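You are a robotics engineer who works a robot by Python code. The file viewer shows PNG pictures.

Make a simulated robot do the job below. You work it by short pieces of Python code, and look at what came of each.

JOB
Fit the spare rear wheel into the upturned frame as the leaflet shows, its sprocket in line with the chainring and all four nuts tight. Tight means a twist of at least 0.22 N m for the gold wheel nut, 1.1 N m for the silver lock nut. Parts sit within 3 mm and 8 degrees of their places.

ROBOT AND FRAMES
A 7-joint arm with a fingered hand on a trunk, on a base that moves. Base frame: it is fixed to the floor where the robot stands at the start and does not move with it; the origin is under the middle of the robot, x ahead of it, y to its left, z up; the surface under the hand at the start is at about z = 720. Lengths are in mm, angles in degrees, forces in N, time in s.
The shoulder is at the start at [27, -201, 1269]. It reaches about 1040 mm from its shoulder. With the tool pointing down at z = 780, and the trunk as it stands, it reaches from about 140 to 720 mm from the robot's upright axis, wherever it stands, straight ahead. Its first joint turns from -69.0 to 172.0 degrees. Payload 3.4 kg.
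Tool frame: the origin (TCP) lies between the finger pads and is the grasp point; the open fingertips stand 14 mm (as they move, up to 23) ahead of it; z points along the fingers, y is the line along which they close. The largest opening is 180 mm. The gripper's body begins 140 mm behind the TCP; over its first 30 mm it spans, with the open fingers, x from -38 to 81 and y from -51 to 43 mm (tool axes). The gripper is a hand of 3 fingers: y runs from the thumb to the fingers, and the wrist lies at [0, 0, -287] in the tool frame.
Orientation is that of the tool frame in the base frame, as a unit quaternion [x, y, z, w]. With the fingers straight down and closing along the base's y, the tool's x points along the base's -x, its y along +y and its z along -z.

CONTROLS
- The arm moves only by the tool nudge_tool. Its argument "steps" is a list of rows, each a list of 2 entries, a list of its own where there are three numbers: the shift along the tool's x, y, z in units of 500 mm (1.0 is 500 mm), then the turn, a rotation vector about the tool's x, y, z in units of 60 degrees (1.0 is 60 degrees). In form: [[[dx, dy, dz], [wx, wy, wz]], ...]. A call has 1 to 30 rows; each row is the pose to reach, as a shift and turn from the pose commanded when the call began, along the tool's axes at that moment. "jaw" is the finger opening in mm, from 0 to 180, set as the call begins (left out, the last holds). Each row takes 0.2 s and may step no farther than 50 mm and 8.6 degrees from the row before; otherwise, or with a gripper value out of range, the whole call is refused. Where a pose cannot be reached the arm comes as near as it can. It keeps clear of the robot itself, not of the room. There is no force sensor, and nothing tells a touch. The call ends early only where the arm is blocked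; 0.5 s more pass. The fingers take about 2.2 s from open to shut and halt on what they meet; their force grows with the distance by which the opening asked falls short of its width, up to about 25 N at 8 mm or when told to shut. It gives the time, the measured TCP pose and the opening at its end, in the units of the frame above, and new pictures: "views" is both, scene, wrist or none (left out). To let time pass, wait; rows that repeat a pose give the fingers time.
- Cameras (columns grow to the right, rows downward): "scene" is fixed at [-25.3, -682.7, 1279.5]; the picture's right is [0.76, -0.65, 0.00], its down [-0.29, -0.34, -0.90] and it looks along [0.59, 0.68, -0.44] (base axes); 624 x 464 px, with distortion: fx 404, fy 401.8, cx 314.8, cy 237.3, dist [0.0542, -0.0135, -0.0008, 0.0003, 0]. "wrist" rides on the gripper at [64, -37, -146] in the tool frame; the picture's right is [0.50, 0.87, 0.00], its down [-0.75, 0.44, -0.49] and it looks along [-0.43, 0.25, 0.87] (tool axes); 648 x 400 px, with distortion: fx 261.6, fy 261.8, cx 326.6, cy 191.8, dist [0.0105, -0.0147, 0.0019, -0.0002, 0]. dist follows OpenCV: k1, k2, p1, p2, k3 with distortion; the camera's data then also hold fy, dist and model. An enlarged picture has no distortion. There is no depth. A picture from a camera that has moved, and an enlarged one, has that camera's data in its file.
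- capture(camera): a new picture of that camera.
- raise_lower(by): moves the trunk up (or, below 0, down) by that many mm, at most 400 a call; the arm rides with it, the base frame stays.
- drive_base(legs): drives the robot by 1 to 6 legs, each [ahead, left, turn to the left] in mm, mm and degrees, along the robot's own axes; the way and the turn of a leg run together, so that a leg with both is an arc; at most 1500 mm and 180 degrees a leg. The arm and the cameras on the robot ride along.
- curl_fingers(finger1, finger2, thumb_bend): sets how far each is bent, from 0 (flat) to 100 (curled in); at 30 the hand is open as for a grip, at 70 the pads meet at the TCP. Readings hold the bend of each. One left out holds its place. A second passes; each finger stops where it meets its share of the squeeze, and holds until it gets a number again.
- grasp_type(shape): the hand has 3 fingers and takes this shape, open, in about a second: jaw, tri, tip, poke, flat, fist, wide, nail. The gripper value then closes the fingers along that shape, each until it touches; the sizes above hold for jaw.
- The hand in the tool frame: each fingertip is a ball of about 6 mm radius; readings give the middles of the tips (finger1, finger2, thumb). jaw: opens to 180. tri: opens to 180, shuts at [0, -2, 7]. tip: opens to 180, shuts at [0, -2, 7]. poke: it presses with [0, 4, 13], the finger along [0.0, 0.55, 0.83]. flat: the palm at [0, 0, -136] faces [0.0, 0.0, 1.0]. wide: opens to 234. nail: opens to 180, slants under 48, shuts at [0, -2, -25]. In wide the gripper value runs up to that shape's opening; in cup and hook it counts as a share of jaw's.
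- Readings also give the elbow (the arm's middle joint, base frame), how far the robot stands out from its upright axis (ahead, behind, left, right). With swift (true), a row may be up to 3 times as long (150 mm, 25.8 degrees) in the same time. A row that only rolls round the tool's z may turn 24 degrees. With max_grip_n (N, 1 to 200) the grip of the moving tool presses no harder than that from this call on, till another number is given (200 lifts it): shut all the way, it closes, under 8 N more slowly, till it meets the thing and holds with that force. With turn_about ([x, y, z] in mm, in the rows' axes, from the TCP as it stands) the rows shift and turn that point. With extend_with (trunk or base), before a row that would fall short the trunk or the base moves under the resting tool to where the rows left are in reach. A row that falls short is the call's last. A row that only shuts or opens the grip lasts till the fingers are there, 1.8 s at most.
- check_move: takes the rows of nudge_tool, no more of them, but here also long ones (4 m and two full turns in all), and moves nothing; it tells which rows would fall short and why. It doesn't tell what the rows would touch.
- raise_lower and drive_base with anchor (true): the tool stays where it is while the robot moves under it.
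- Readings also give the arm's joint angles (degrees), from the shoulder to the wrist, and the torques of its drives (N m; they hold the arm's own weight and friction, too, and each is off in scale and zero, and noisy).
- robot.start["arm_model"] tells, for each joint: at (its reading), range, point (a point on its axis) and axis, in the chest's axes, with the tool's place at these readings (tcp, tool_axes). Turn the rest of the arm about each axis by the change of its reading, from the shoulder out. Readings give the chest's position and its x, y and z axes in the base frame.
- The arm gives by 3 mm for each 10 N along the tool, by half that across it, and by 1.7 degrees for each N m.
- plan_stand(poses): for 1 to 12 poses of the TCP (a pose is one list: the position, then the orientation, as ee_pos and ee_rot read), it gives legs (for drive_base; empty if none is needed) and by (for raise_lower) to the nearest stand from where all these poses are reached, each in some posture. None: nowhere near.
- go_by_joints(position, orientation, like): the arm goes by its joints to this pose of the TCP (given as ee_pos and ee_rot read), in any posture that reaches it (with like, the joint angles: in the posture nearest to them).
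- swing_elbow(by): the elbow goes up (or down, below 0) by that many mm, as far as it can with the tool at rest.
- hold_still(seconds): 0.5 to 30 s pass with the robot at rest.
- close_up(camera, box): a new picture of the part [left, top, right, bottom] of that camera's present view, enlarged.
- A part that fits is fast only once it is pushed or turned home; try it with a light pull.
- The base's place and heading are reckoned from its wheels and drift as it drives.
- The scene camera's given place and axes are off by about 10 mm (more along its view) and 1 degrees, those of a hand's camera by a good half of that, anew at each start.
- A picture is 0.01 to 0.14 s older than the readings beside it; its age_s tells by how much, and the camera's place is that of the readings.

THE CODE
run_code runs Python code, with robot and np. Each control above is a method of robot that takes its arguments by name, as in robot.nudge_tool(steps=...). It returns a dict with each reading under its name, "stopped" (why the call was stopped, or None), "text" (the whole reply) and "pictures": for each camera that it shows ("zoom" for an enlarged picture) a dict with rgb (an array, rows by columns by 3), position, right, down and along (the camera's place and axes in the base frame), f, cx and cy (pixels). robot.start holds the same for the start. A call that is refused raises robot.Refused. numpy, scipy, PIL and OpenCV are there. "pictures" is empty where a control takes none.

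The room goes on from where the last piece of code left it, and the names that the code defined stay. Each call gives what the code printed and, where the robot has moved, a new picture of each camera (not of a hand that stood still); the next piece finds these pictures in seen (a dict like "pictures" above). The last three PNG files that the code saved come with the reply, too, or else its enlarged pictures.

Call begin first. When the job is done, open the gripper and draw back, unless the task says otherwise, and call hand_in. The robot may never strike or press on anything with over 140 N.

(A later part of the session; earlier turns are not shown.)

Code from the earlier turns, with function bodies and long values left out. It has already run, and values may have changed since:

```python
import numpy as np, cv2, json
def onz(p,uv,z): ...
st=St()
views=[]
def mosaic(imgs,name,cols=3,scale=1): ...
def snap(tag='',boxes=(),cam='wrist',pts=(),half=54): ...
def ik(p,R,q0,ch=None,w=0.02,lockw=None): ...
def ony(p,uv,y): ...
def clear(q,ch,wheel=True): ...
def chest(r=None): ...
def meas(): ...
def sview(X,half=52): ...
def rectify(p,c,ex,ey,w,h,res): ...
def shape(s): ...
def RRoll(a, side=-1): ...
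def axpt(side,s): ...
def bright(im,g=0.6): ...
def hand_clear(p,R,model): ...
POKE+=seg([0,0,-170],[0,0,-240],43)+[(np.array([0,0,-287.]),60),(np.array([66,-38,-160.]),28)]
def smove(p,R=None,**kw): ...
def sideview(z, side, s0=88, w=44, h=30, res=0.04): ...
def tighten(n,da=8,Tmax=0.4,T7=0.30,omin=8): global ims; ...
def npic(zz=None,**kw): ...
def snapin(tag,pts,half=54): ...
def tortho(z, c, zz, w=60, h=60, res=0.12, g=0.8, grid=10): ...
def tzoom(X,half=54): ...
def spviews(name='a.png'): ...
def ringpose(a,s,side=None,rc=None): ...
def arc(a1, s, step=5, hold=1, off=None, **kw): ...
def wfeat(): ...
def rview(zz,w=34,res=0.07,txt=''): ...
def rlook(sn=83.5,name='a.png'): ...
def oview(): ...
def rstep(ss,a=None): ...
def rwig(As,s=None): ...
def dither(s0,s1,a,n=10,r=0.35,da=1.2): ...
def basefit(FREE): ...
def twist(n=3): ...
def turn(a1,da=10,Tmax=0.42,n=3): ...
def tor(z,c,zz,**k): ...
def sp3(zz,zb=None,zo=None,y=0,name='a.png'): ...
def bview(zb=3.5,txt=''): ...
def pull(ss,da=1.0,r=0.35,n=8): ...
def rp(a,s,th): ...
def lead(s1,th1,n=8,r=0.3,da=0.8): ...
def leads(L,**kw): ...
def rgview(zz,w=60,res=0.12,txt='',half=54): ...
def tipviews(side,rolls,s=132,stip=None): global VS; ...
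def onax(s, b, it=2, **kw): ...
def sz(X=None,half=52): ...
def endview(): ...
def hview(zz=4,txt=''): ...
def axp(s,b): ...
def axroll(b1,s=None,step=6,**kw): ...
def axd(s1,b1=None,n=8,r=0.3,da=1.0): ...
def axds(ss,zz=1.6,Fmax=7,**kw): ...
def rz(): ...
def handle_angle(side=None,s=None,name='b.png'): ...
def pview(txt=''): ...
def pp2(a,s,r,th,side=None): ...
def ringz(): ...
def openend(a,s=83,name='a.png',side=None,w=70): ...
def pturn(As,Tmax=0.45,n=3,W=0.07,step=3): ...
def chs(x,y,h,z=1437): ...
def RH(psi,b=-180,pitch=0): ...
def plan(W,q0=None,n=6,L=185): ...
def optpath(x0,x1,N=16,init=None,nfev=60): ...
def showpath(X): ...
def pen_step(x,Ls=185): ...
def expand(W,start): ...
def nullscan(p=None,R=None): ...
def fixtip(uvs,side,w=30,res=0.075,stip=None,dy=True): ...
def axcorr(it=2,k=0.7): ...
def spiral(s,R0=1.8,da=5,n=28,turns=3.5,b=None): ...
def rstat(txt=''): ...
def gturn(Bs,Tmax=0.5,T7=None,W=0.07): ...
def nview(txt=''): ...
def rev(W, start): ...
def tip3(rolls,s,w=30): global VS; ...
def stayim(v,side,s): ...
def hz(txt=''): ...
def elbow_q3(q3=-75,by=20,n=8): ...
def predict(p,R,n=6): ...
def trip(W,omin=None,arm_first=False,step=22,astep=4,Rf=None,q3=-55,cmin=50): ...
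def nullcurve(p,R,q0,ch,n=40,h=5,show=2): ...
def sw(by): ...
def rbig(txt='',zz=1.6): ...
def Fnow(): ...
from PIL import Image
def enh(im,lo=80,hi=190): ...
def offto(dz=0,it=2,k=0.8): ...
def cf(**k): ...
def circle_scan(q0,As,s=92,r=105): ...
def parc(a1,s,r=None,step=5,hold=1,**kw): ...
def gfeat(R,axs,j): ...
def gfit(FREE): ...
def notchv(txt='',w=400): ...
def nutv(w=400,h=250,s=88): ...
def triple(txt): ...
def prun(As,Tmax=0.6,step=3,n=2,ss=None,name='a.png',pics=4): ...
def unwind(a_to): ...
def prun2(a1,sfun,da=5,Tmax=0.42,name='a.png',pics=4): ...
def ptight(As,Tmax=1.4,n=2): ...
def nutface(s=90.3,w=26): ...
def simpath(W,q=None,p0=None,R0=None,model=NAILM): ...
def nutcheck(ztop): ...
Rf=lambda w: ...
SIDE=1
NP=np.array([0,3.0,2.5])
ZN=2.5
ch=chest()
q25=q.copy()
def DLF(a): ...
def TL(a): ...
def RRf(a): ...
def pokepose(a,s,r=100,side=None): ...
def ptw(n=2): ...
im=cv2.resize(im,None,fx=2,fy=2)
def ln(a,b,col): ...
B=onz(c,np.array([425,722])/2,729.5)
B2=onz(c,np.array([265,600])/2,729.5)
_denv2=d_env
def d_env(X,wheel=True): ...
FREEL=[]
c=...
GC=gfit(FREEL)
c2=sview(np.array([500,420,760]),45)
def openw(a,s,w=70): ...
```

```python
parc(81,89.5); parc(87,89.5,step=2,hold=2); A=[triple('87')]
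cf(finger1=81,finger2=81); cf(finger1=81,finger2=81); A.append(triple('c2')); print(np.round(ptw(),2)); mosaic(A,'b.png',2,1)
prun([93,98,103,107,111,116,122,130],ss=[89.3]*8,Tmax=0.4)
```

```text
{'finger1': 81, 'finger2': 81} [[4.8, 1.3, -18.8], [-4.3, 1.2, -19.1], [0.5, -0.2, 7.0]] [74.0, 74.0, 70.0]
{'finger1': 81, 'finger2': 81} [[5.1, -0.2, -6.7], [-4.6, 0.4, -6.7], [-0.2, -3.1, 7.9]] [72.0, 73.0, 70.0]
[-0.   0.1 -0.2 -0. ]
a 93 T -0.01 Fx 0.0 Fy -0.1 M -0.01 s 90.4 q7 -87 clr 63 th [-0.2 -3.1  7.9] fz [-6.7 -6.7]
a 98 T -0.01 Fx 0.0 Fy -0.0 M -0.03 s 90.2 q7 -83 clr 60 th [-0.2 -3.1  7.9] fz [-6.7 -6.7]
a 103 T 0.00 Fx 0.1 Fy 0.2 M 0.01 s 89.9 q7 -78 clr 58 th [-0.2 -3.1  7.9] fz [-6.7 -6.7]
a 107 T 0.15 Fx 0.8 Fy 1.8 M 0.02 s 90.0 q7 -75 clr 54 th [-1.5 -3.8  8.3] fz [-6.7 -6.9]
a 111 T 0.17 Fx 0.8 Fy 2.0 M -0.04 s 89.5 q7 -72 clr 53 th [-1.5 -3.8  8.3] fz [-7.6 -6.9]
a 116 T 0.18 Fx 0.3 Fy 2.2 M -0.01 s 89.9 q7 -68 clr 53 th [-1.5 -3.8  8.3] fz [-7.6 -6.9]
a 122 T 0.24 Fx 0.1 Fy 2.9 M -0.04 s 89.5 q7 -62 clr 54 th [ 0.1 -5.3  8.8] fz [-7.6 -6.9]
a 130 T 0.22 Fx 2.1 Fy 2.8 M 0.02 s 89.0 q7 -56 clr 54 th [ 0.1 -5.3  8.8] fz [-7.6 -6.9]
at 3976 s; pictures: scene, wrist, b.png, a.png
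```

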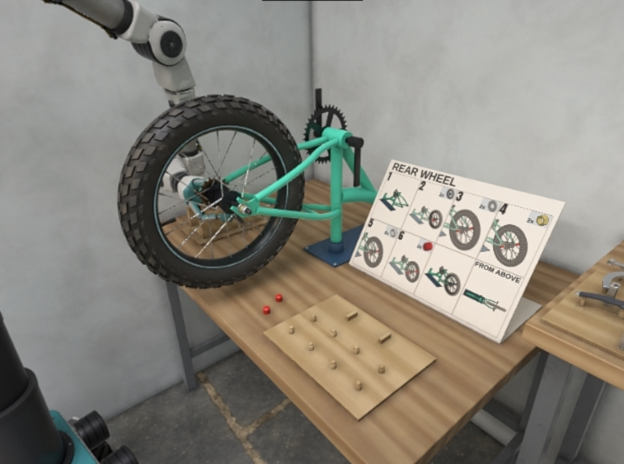

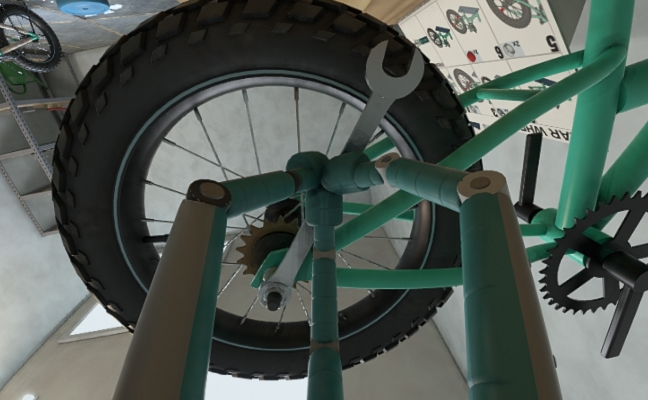

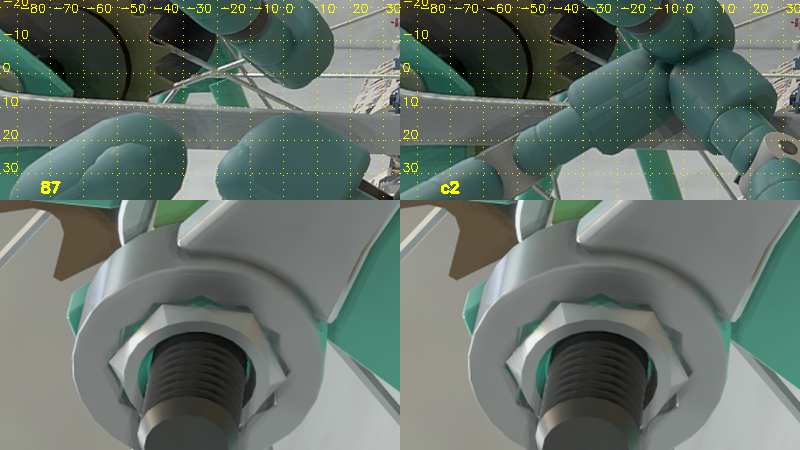

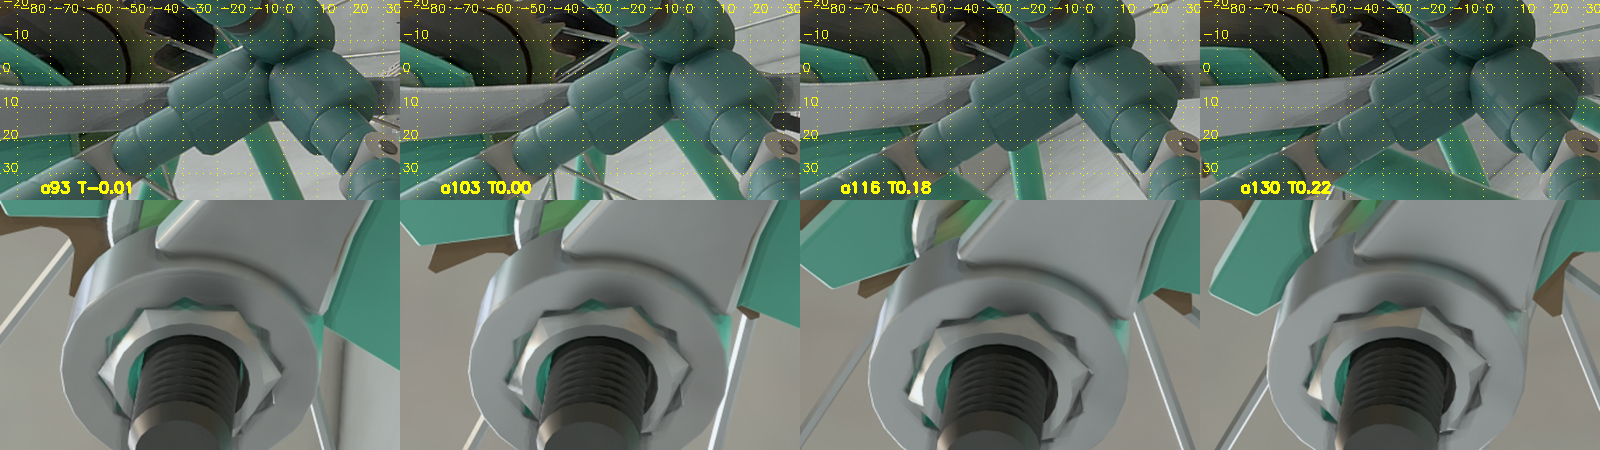

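```python
def sL(mid): return lambda a: float(np.interp(a,[118,143,203,225],[mid+1,93.3,93.3,mid+1]))
ok=prun2(215,lambda a:np.interp(a,[130,143,203,225],[89.3,93.5,93.5,89]),da=5,Tmax=0.37,name='b.png')
if ok: ok=prun2(346,sL(87.8),da=10,Tmax=0.4)
```

```text
135:0.16 140:0.18 145:0.25 150:0.25 155:0.19 160:0.20 165:0.22 170:0.19 175:0.24 180:0.19 185:0.18 190:0.26 195:0.27 200:0.25 205:0.26 210:0.27 215:0.29
Fx -0.1 s 90.0 q7 25 clr 111 [[4.8, -0.7, -7.6], [-4.9, -1.0, -6.9], [0.1, -5.3, 8.8]] 
224:0.25 234:0.23 243:0.20 252:0.27 262:0.24 271:0.26 280:0.23 290:0.20 299:0.26 309:0.27 318:0.22 327:0.19 337:0.25 346:0.27
Fx -1.2 s 88.8 q7 160 clr 120 [[4.8, -0.7, -7.6], [-4.9, -1.0, -6.9], [0.3, -4.0, 9.5]]
at 4009 s; pictures: scene, wrist, b.png, a.png
```

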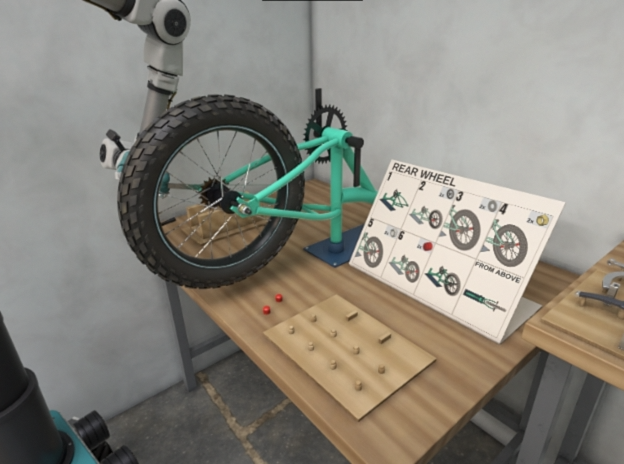

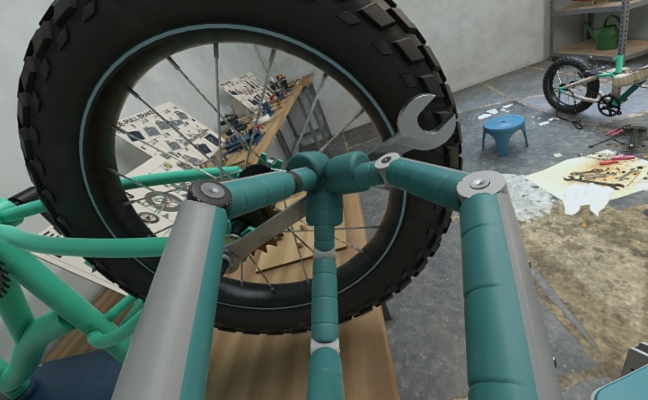

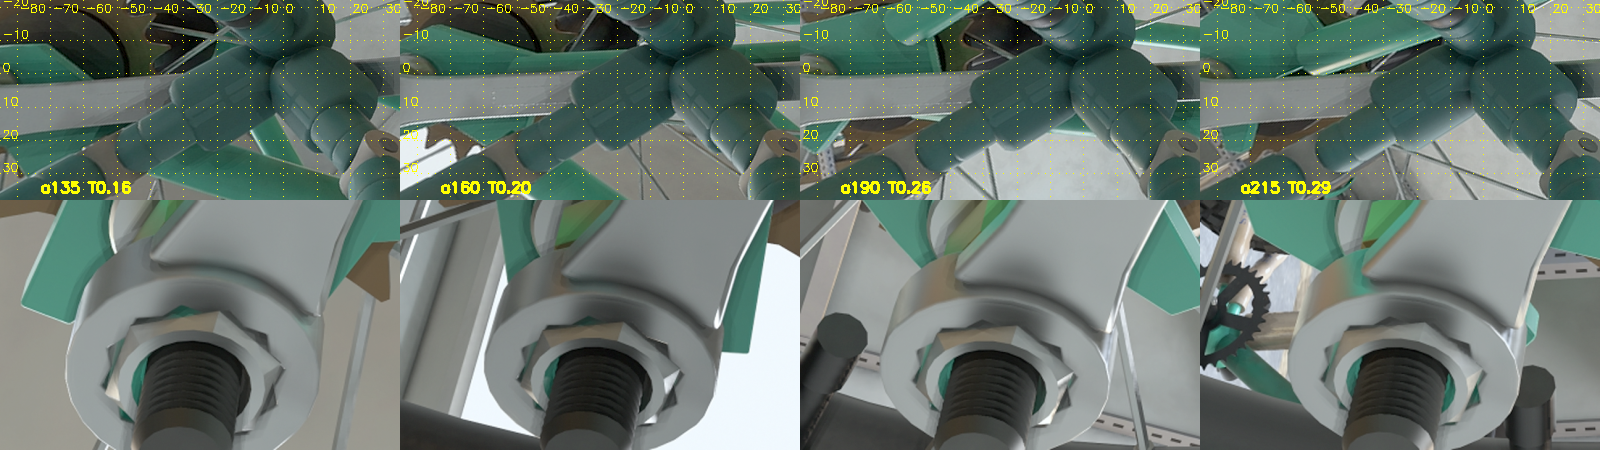

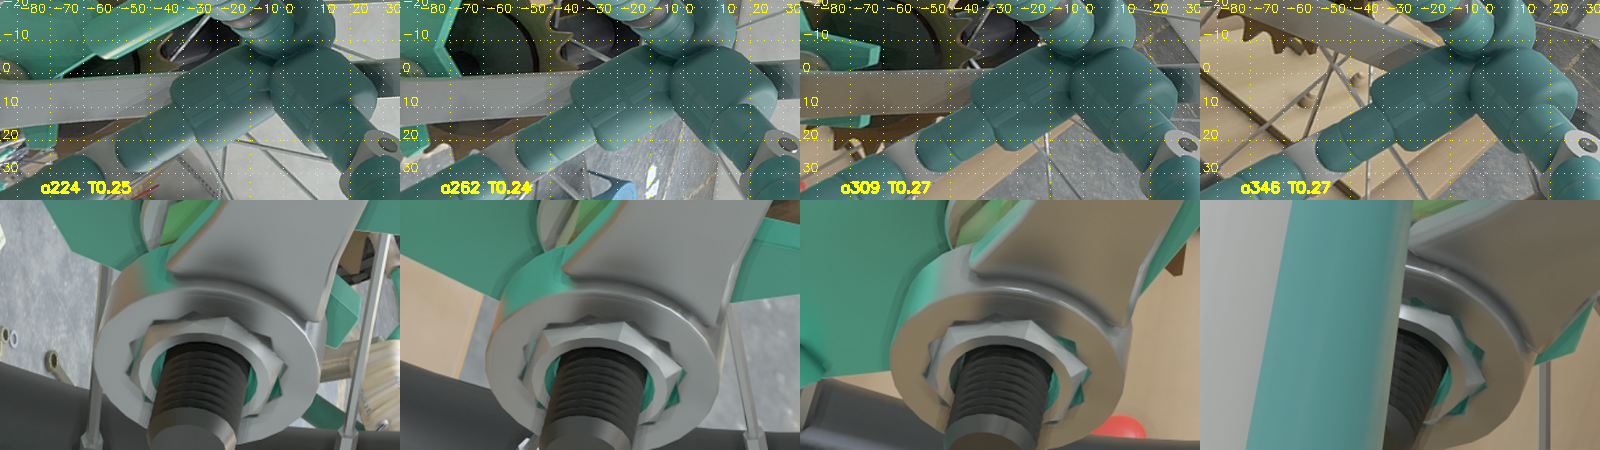

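```python
def unwindL(a_to=-30):
    parc(st.a-9,st.s,step=3); parc(st.a,116,hold=0)
    parc(290,118,r=65,step=8,hold=0); parc(40,118,r=65,step=8,hold=0); parc(a_to,116,r=105,step=7,hold=2); print(st.q.round(0))
unwindL()
mosaic([openw(-17,90.5),cv2.resize(nutv(),(800,500))],'a.png',2,1)
```

```text
[  18.   79.  -86.   94.  -75.  108. -162.]
shift per mm deeper [-0.1  0.3] dist 174
at 4023 s; pictures: scene, wrist, a.png
```

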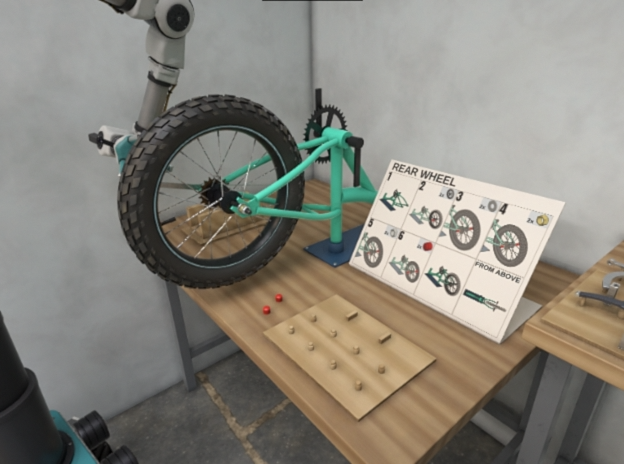

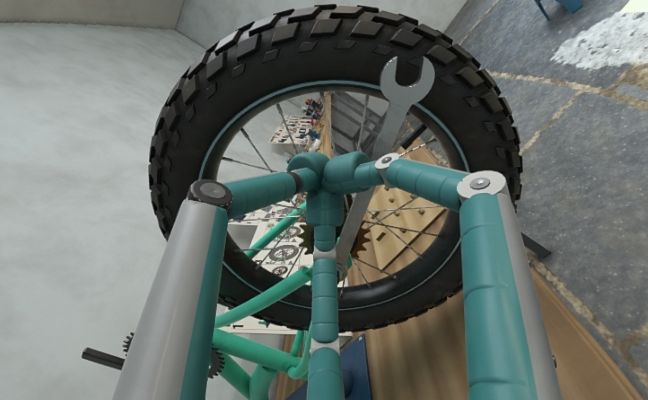

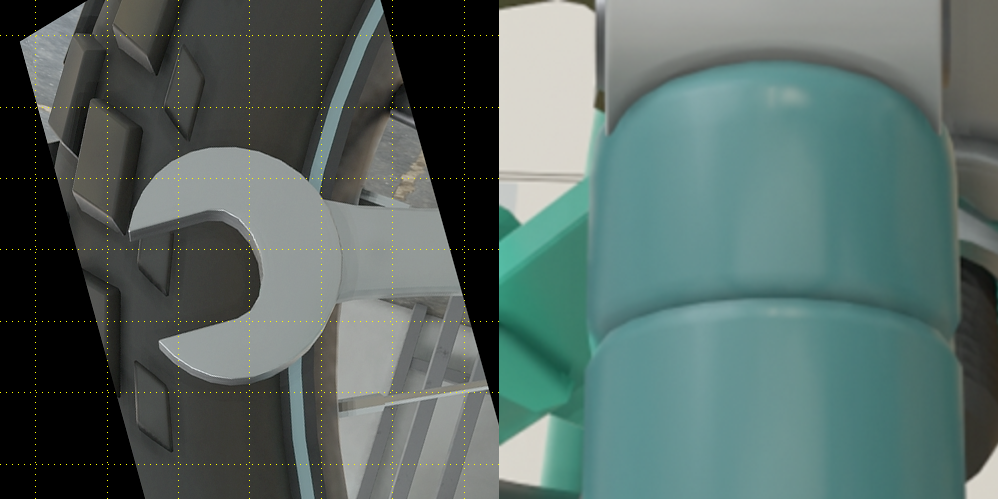

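```python
def turnL(mid,da=10,a_end=346):
    parc(-27,98); parc(-25,mid+1,hold=1); parc(-16,mid+1,step=2.5)
    ok=prun2(min(130,a_end),sL(mid),da=da,Tmax=0.4,name='b.png')
    if ok and a_end>130: ok=prun2(215,sL(mid-0.3),da=6,Tmax=0.39,name='c.png')
    if ok and a_end>215: ok=prun2(a_end,sL(mid-0.7),da=da,Tmax=0.4)
    return ok
ok=turnL(87.3)
```

```text
-6:0.23 3:0.25 13:0.21 23:0.27 33:0.26 42:0.23 52:0.27 62:0.25 72:0.25 81:0.29 91:0.22 101:0.28 111:0.28 120:0.27 130:0.20
Fx 0.2 s 90.3 q7 -56 clr 56 [[5.1, -0.4, -6.5], [-4.9, -1.0, -6.9], [-0.2, -5.3, 8.9]] 
136:0.19 141:0.20 147:0.20 153:0.21 158:0.23 164:0.22 170:0.24 175:0.23 181:0.23 187:0.19 192:0.27 198:0.27 204:0.27 209:0.28 215:0.24
Fx 0.7 s 91.7 q7 26 clr 111 [[5.1, -0.4, -6.5], [-4.9, -1.0, -6.9], [-0.2, -5.3, 8.9]] 
224:0.25 234:0.19 243:0.26 252:0.26 262:0.26 271:0.27 280:0.26 290:0.26 299:0.22 309:0.25 318:0.26 327:0.25 337:0.25 346:0.25
Fx -0.9 s 88.0 q7 161 clr 120 [[4.5, -0.3, -6.3], [-4.9, -1.0, -6.9], [-0.8, -4.1, 9.0]]
at 4080 s; pictures: scene, wrist, b.png, c.png, a.png
```

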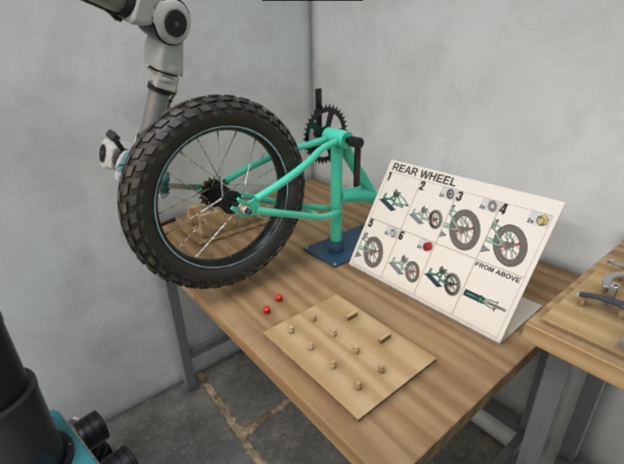

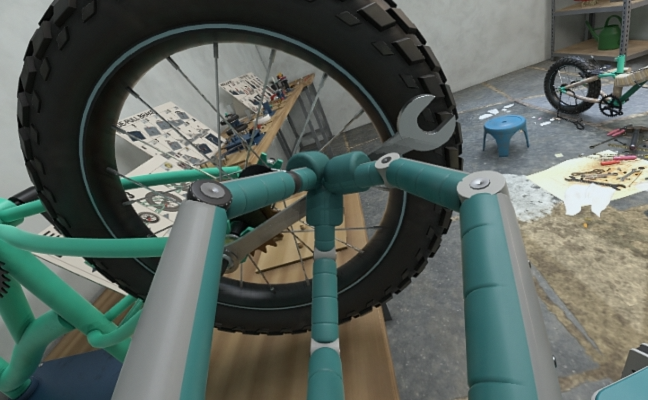

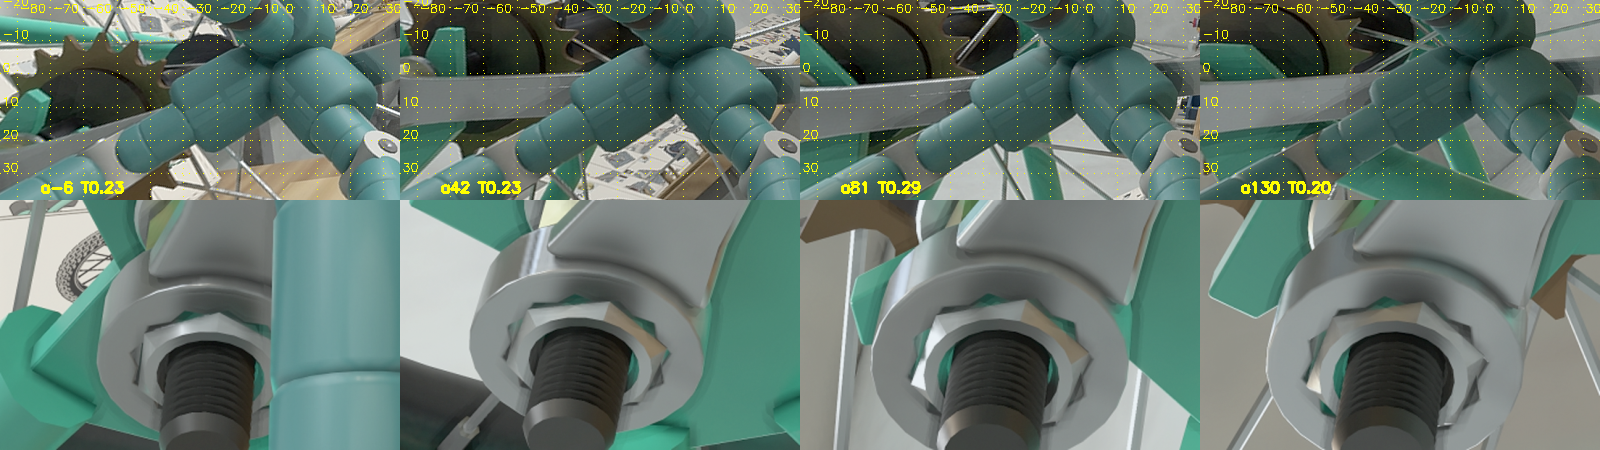

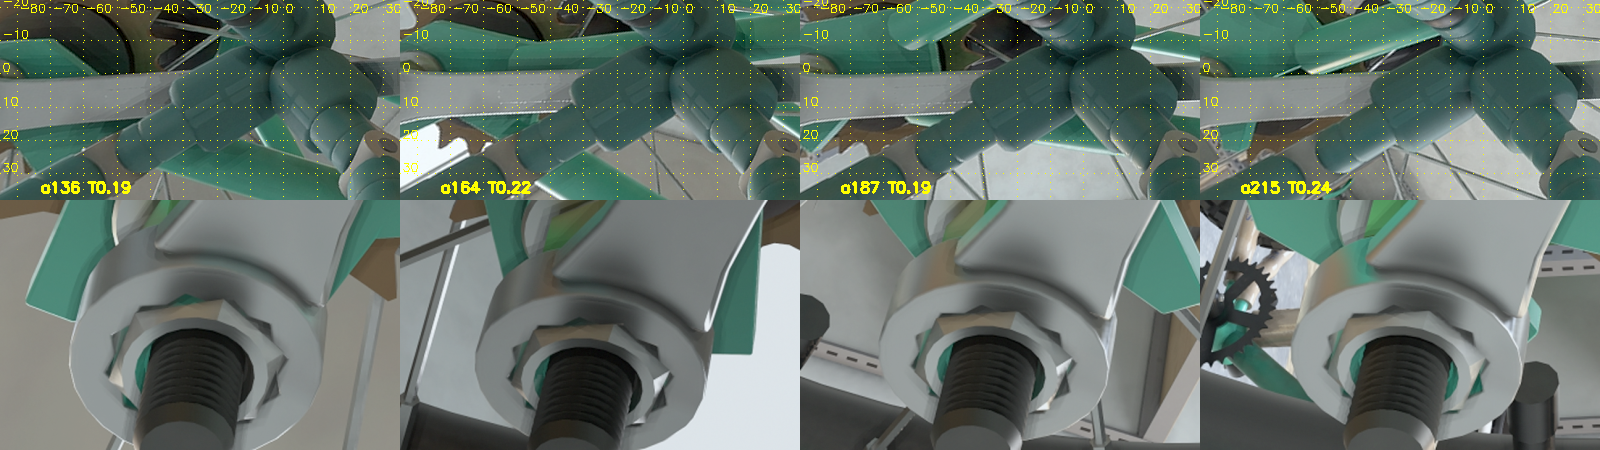

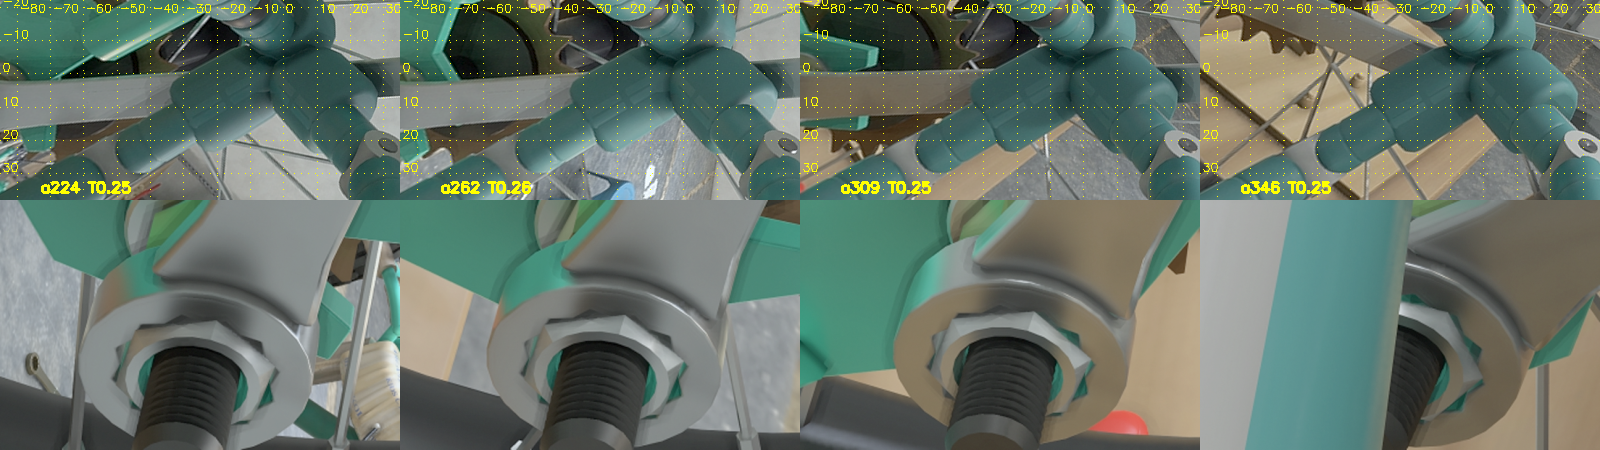

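```python
unwindL(); im0=openw(-17,89.5)
ok=turnL(86.3,da=8)
```

```text
[  19.   79.  -88.   94.  -75.  108. -162.]
shift per mm deeper [-0.   0.3] dist 176
-8:0.24 -1:0.22 7:0.23 15:0.18 22:0.23 30:0.27 38:0.27 45:0.28 53:0.30 61:0.22 69:0.22 76:0.26 84:0.23 92:0.21 99:0.27 107:0.27 115:0.27 122:0.22 130:0.24
Fx 0.9 s 88.9 q7 -56 clr 54 [[5.1, 0.3, -6.5], [-4.2, -0.9, -7.1], [-0.1, -5.0, 9.0]] 
136:0.18 141:0.20 147:0.20 153:0.22 158:0.24 164:0.25 170:0.27 175:0.22 181:0.25 187:0.19 192:0.27 198:0.26 204:0.22 209:0.21 215:0.27
Fx -0.1 s 89.4 q7 26 clr 109 [[5.1, 0.3, -6.5], [-4.2, -0.9, -7.1], [-0.1, -5.0, 9.0]] 
223:0.27 230:0.27 238:0.25 246:0.26 254:0.28 261:0.24 269:0.19 277:0.24 284:0.22 292:0.25 300:0.20 307:0.26 315:0.26 323:0.26 331:0.22 338:0.25 346:0.26
Fx -1.6 s 87.2 q7 161 clr 123 [[5.4, 0.0, -6.9], [-4.2, -0.9, -7.1], [-0.2, -3.4, 9.1]]
at 4159 s; pictures: scene, wrist, b.png, c.png, a.png
```

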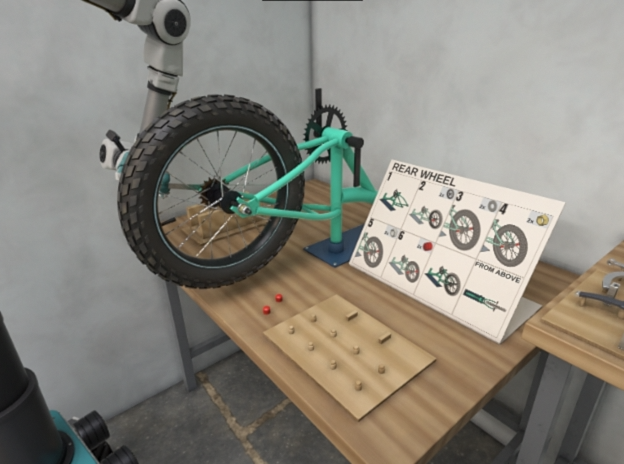

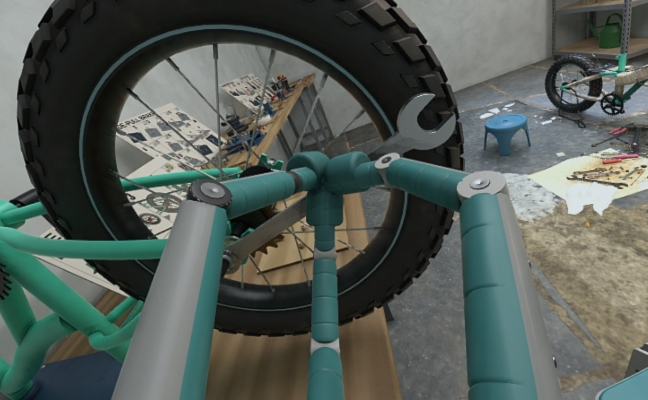

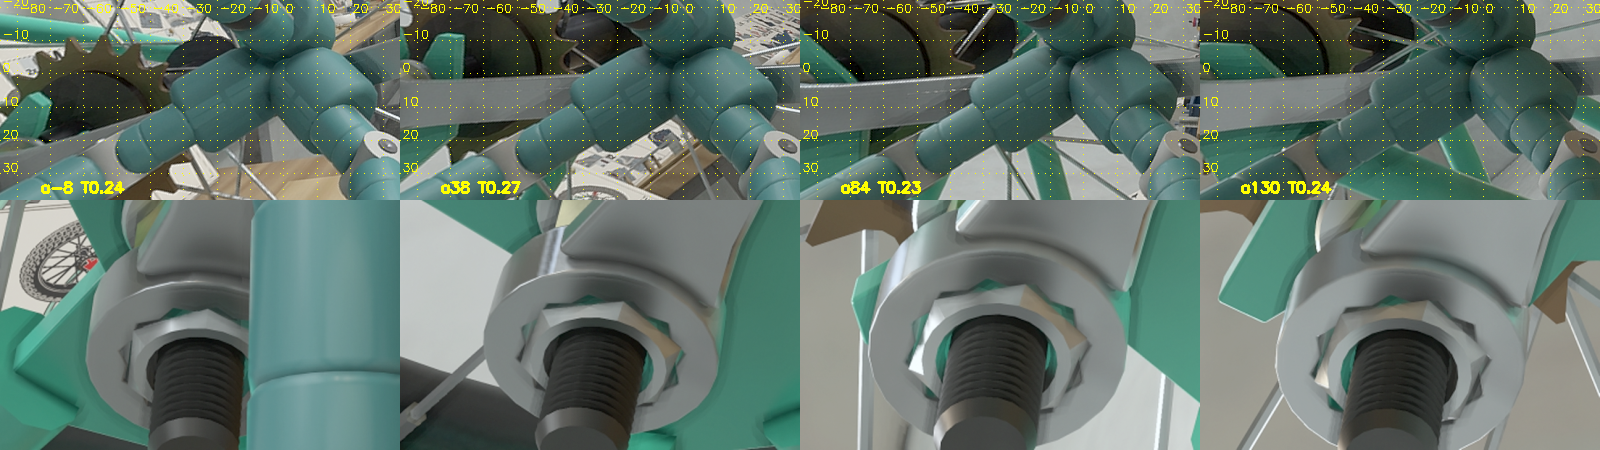

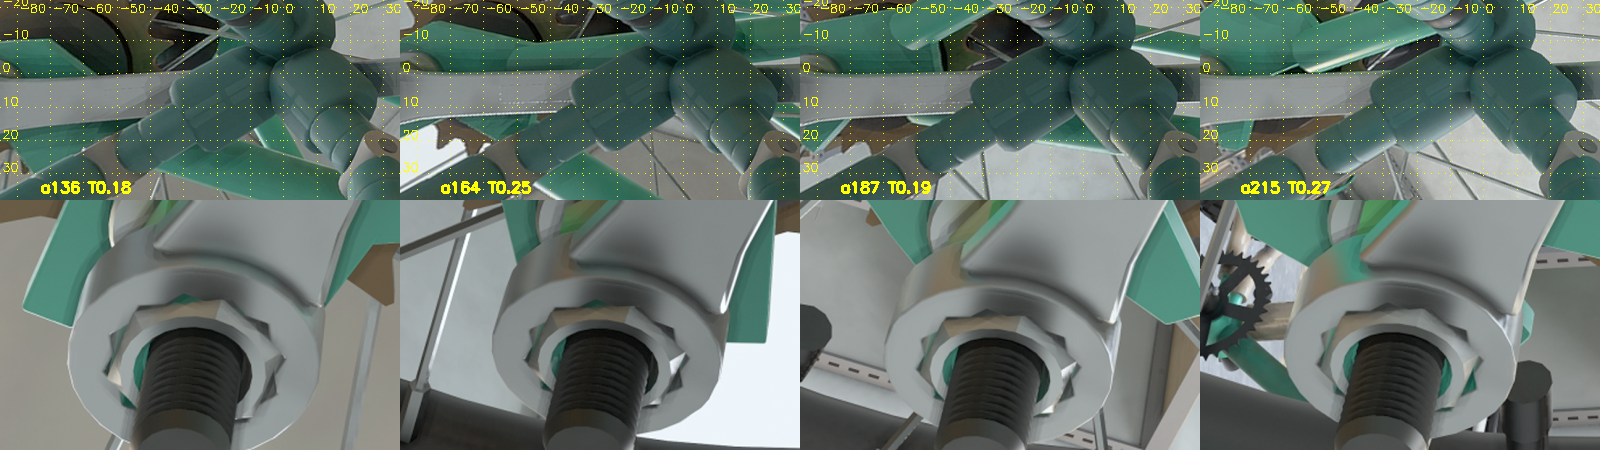

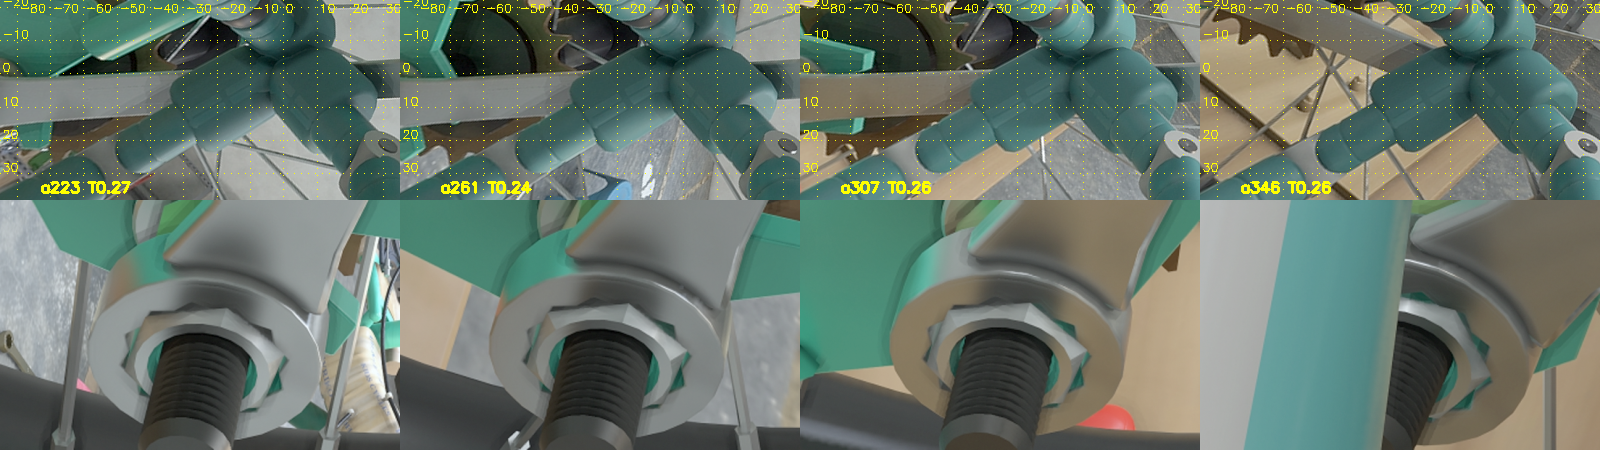

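```python
unwindL(); im0=openw(-17,88.5)
ok=turnL(85.3,da=5)
```

```text
[  20.   79.  -88.   94.  -75.  108. -162.]
shift per mm deeper [-0.   0.3] dist 178
-11:0.23 -6:0.26 -1:0.25 3:0.26 8:0.22 13:0.21 18:0.25 23:0.25 28:0.22 33:0.29 38:0.23 42:0.21 47:0.26 52:0.26 57:0.28 62:0.28 67:0.27 72:0.30 76:0.22 81:0.24 86:0.21 91:0.26 96:0.23 101:0.27 106:0.25 111:0.26 115:0.25 120:0.21 125:0.23 130:0.22
Fx 1.0 s 87.7 q7 -55 clr 55 [[5.1, 0.0, -6.4], [-3.8, -0.8, -7.2], [-0.6, -5.3, 8.5]] 
136:0.22 141:0.20 147:0.20 153:0.26 158:0.28 164:0.28 170:0.26 175:0.27 181:0.26 187:0.28 192:0.28 198:0.27 204:0.25 209:0.27 215:0.18
Fx 0.8 s 90.7 q7 26 clr 111 [[5.1, 0.0, -6.4], [-3.8, -0.8, -7.2], [-0.6, -5.3, 8.5]] 
220:0.25 225:0.24 230:0.24 234:0.28 239:0.26 244:0.27 249:0.23 254:0.20 259:0.26 264:0.28 268:0.26 273:0.20 278:0.25 283:0.21 288:0.16 293:0.21 297:0.25 302:0.23 307:0.24 312:0.26 317:0.26 322:0.25 327:0.26 331:0.24 336:0.25 341:0.25 346:0.25
Fx 0.2 s 86.1 q7 161 clr 123 [[4.2, 0.3, -6.6], [-3.8, -0.8, -7.2], [0.6, -4.9, 8.8]]
at 4246 s; pictures: scene, wrist, b.png, c.png, a.png
```

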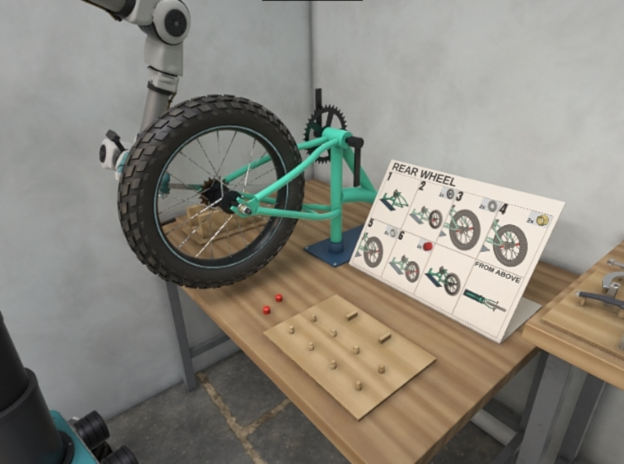

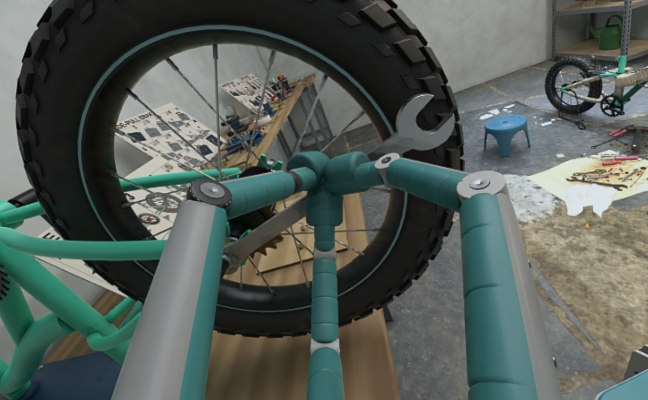

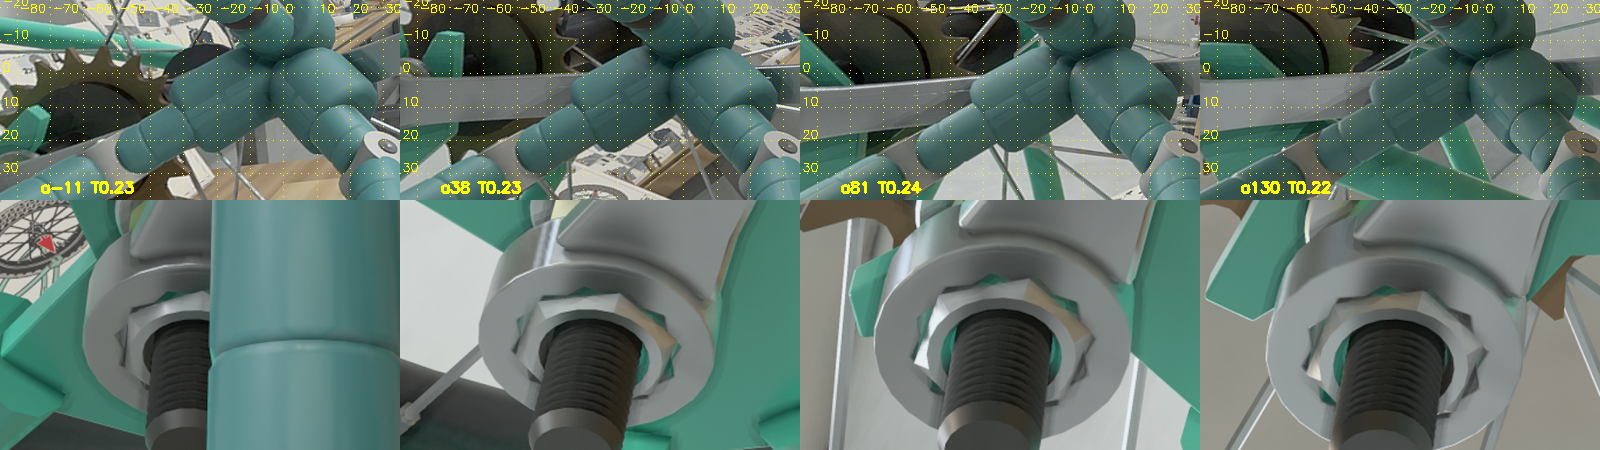

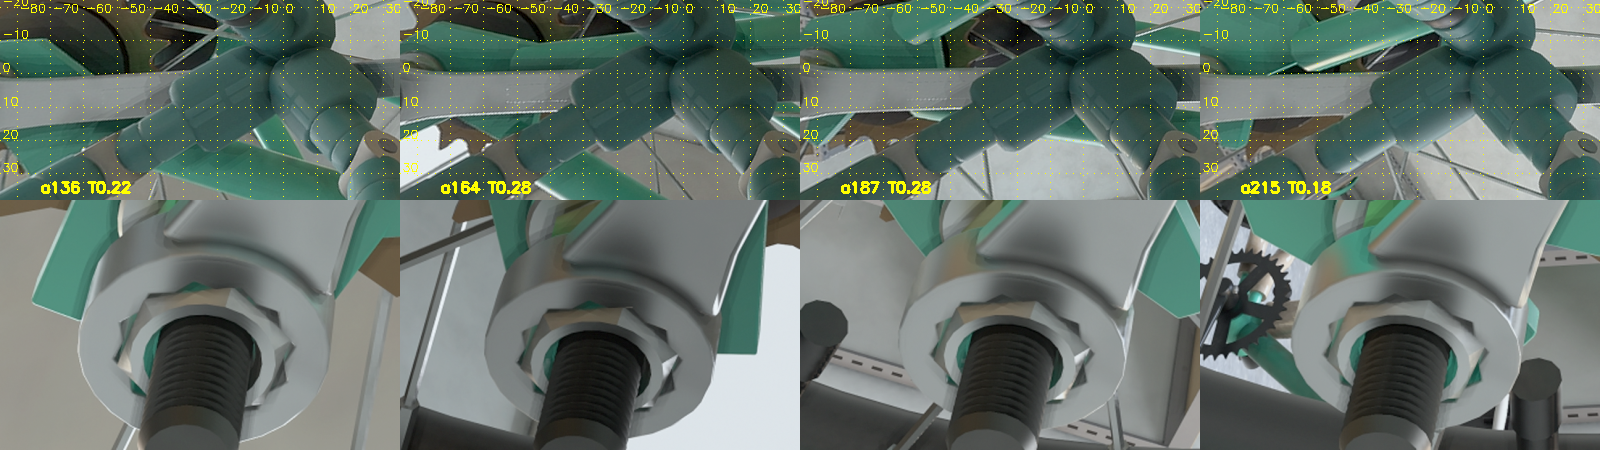

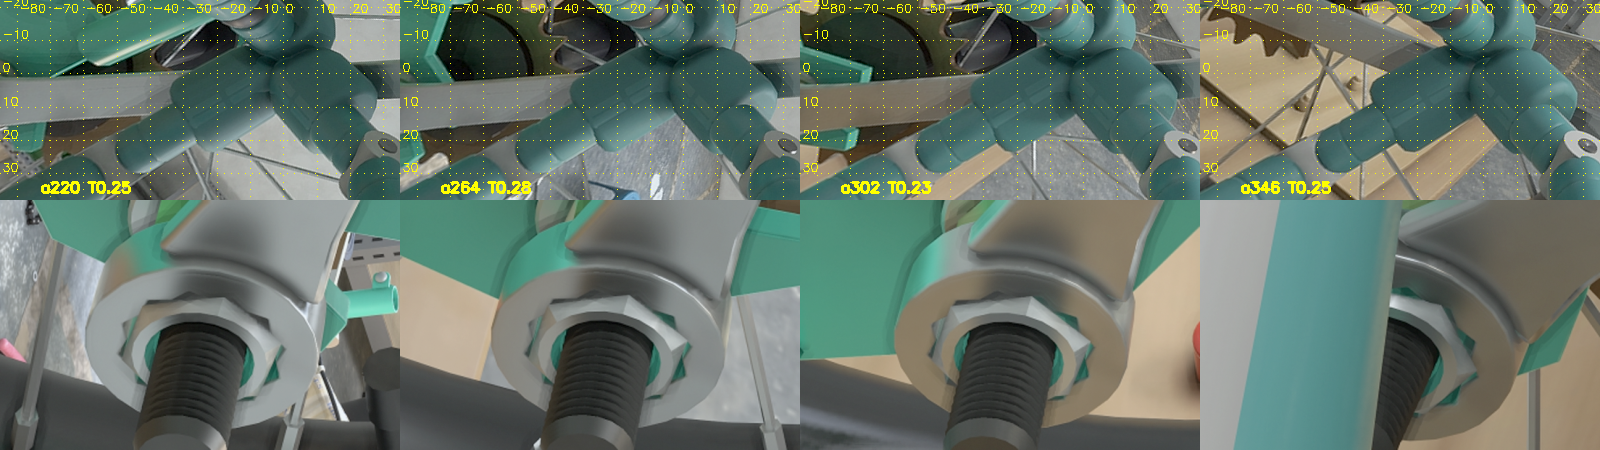

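```python
unwindL(); Image.fromarray(openw(-17,87.5)).save('a.png')
SH=(NP.copy(),ZN,DLF,TL,RRf)
NP=np.array([0,-7.0,-9.0]); ZN=-9
def DLF(a): return float(np.interp(a,[-28,15,70,125],[28,0,-4,-18]))
def TL(a): return float(np.interp(a,[20,75],[0,15]))
def RRf(a): return 0.
q=st.q.copy(); ch=chest()
for a in range(-30,146,5):
    p,R=pokepose(a,84.5,125); q,e=ik(p,R,q,ch); c=clear(q,ch); h=hand_clear(p,R,POKE)
    if a%15==0 or a>120: print(a,q.round(0).astype(int),'e%.1f'%e,round(c[0]),c[1],h)
```

```text
[  18.   79.  -86.   94.  -75.  108. -162.]
shift per mm deeper [-0.   0.3] dist 179
-30 [  15   79  -88   98  -75  103 -160] e0.0 121 (4, 'frame') {'tire': 57, 'table': 250, 'axle': 39, 'stays': 72, 'stand': 217}
-15 [  14   74  -88   94  -75  102 -153] e0.0 128 (4, 'frame') {'tire': 57, 'table': 220, 'axle': 42, 'stays': 73, 'stand': 202}
0 [  14   70  -89   88  -76  101 -149] e0.0 130 (4, 'frame') {'tire': 56, 'table': 182, 'axle': 50, 'stays': 74, 'stand': 184}
15 [  14   66  -90   81  -77  101 -147] e0.0 129 (4, 'frame') {'tire': 55, 'table': 143, 'axle': 60, 'stays': 77, 'stand': 161}
30 [  13   64  -90   74  -76   99 -138] e0.0 119 (4, 'frame') {'tire': 55, 'table': 102, 'axle': 58, 'stays': 73, 'stand': 128}
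45 [  12   64  -90   69  -75   95 -129] e0.0 96 (3, 'stand') {'tire': 54, 'table': 72, 'axle': 55, 'stays': 67, 'stand': 97}
60 [  11   65  -90   66  -75   91 -119] e0.0 75 (4, 'stand') {'tire': 53, 'table': 55, 'axle': 53, 'stays': 60, 'stand': 77}
75 [  11   68  -90   67  -76   86 -109] e0.0 62 (4, 'stand') {'tire': 53, 'table': 52, 'axle': 51, 'stays': 51, 'stand': 72}
90 [  12   68  -91   64  -80   86 -101] e0.0 49 (4, 'stand') {'tire': 52, 'table': 53, 'axle': 58, 'stays': 44, 'stand': 63}
105 [ 13  68 -92  62 -83  87 -92] e0.0 42 (4, 'stand') {'tire': 52, 'table': 64, 'axle': 64, 'stays': 34, 'stand': 58}
120 [ 14  69 -94  62 -86  88 -83] e0.0 43 (4, 'stand') {'tire': 51, 'table': 75, 'axle': 69, 'stays': 23, 'stand': 43}
125 [ 14  69 -94  61 -87  89 -79] e0.0 45 (4, 'stand') {'tire': 51, 'table': 77, 'axle': 71, 'stays': 21, 'stand': 39}
130 [ 14  70 -94  62 -88  89 -75] e0.0 49 (4, 'stand') {'tire': 51, 'table': 81, 'axle': 71, 'stays': 20, 'stand': 36}
135 [ 15  70 -95  62 -89  90 -70] e0.0 53 (4, 'stand') {'tire': 51, 'table': 85, 'axle': 71, 'stays': 20, 'stand': 36}
140 [ 15  71 -95  62 -90  91 -66] e0.0 57 (4, 'stand') {'tire': 51, 'table': 91, 'axle': 71, 'stays': 18, 'stand': 38}
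145 [ 16  71 -95  63 -91  92 -61] e0.0 62 (4, 'stand') {'tire': 51, 'table': 97, 'axle': 71, 'stays': 8, 'stand': 42}
at 4260 s; pictures: scene, wrist, a.png
```

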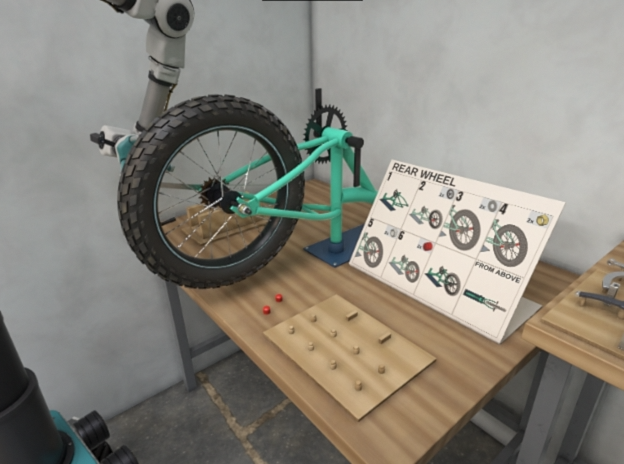

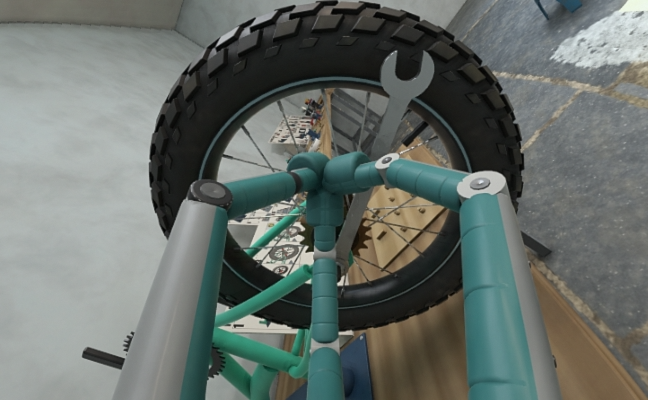

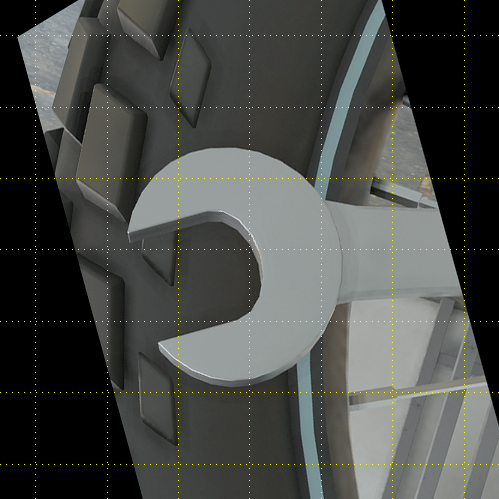

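```python
def TL(a): return float(np.interp(a,[20,75],[0,14]))
shape('poke'); smove(*pokepose(-31,120,125),step=8,astep=3,hold=1); st.a,st.s,st.rr=-31,120,125
parc(-31,84.7,hold=1,max_grip_n=200); parc(-24,84.7,step=2,hold=2); A=[triple('-24')]
cf(finger1=88,finger2=88); A.append(triple('c')); print(np.round(ptw(),2)); mosaic(A,'b.png',2,1)
parc(-17,84.7,step=2)
ok=prun2(120,lambda a:84.7,da=4,Tmax=0.45)
```

```text
t=4263 p [ 255.9  191.4 1033.9] err [1.3 0.7 2.2] werr [0.01, -0.08, -0.03] open 0.0 q [  17.    78.7  -85.8   96.3  -74.2  106.9 -160.6]
  clear 101 (3, 'wall') elbow [ 413.  361. 1339.]
{'finger1': 88, 'finger2': 88} [[2.6, -3.2, -16.4], [-3.5, -2.6, -16.0], [-0.3, -3.7, 8.6]] [75.0, 74.0, 70.0]
[ 0.  -0.  -0.2  0. ]
-13:0.22 -9:0.25 -5:0.26 -1:0.19 3:0.26 6:0.28 10:0.27 14:0.25 18:0.21 22:0.31 26:0.27 30:0.30 34:0.29 38:0.32 42:0.24 46:0.26 50:0.34 53:0.35 57:0.25 61:0.29 65:0.34 69:0.34 73:0.32 77:0.34 81:0.35 85:0.43 89:0.61
Fx -0.3 s 87.0 q7 -101 clr 53 [[4.0, -6.8, -16.4], [-2.5, -4.9, -16.7], [0.2, -5.6, 8.6]] STOP
at 4295 s; pictures: scene, wrist, b.png, a.png
```

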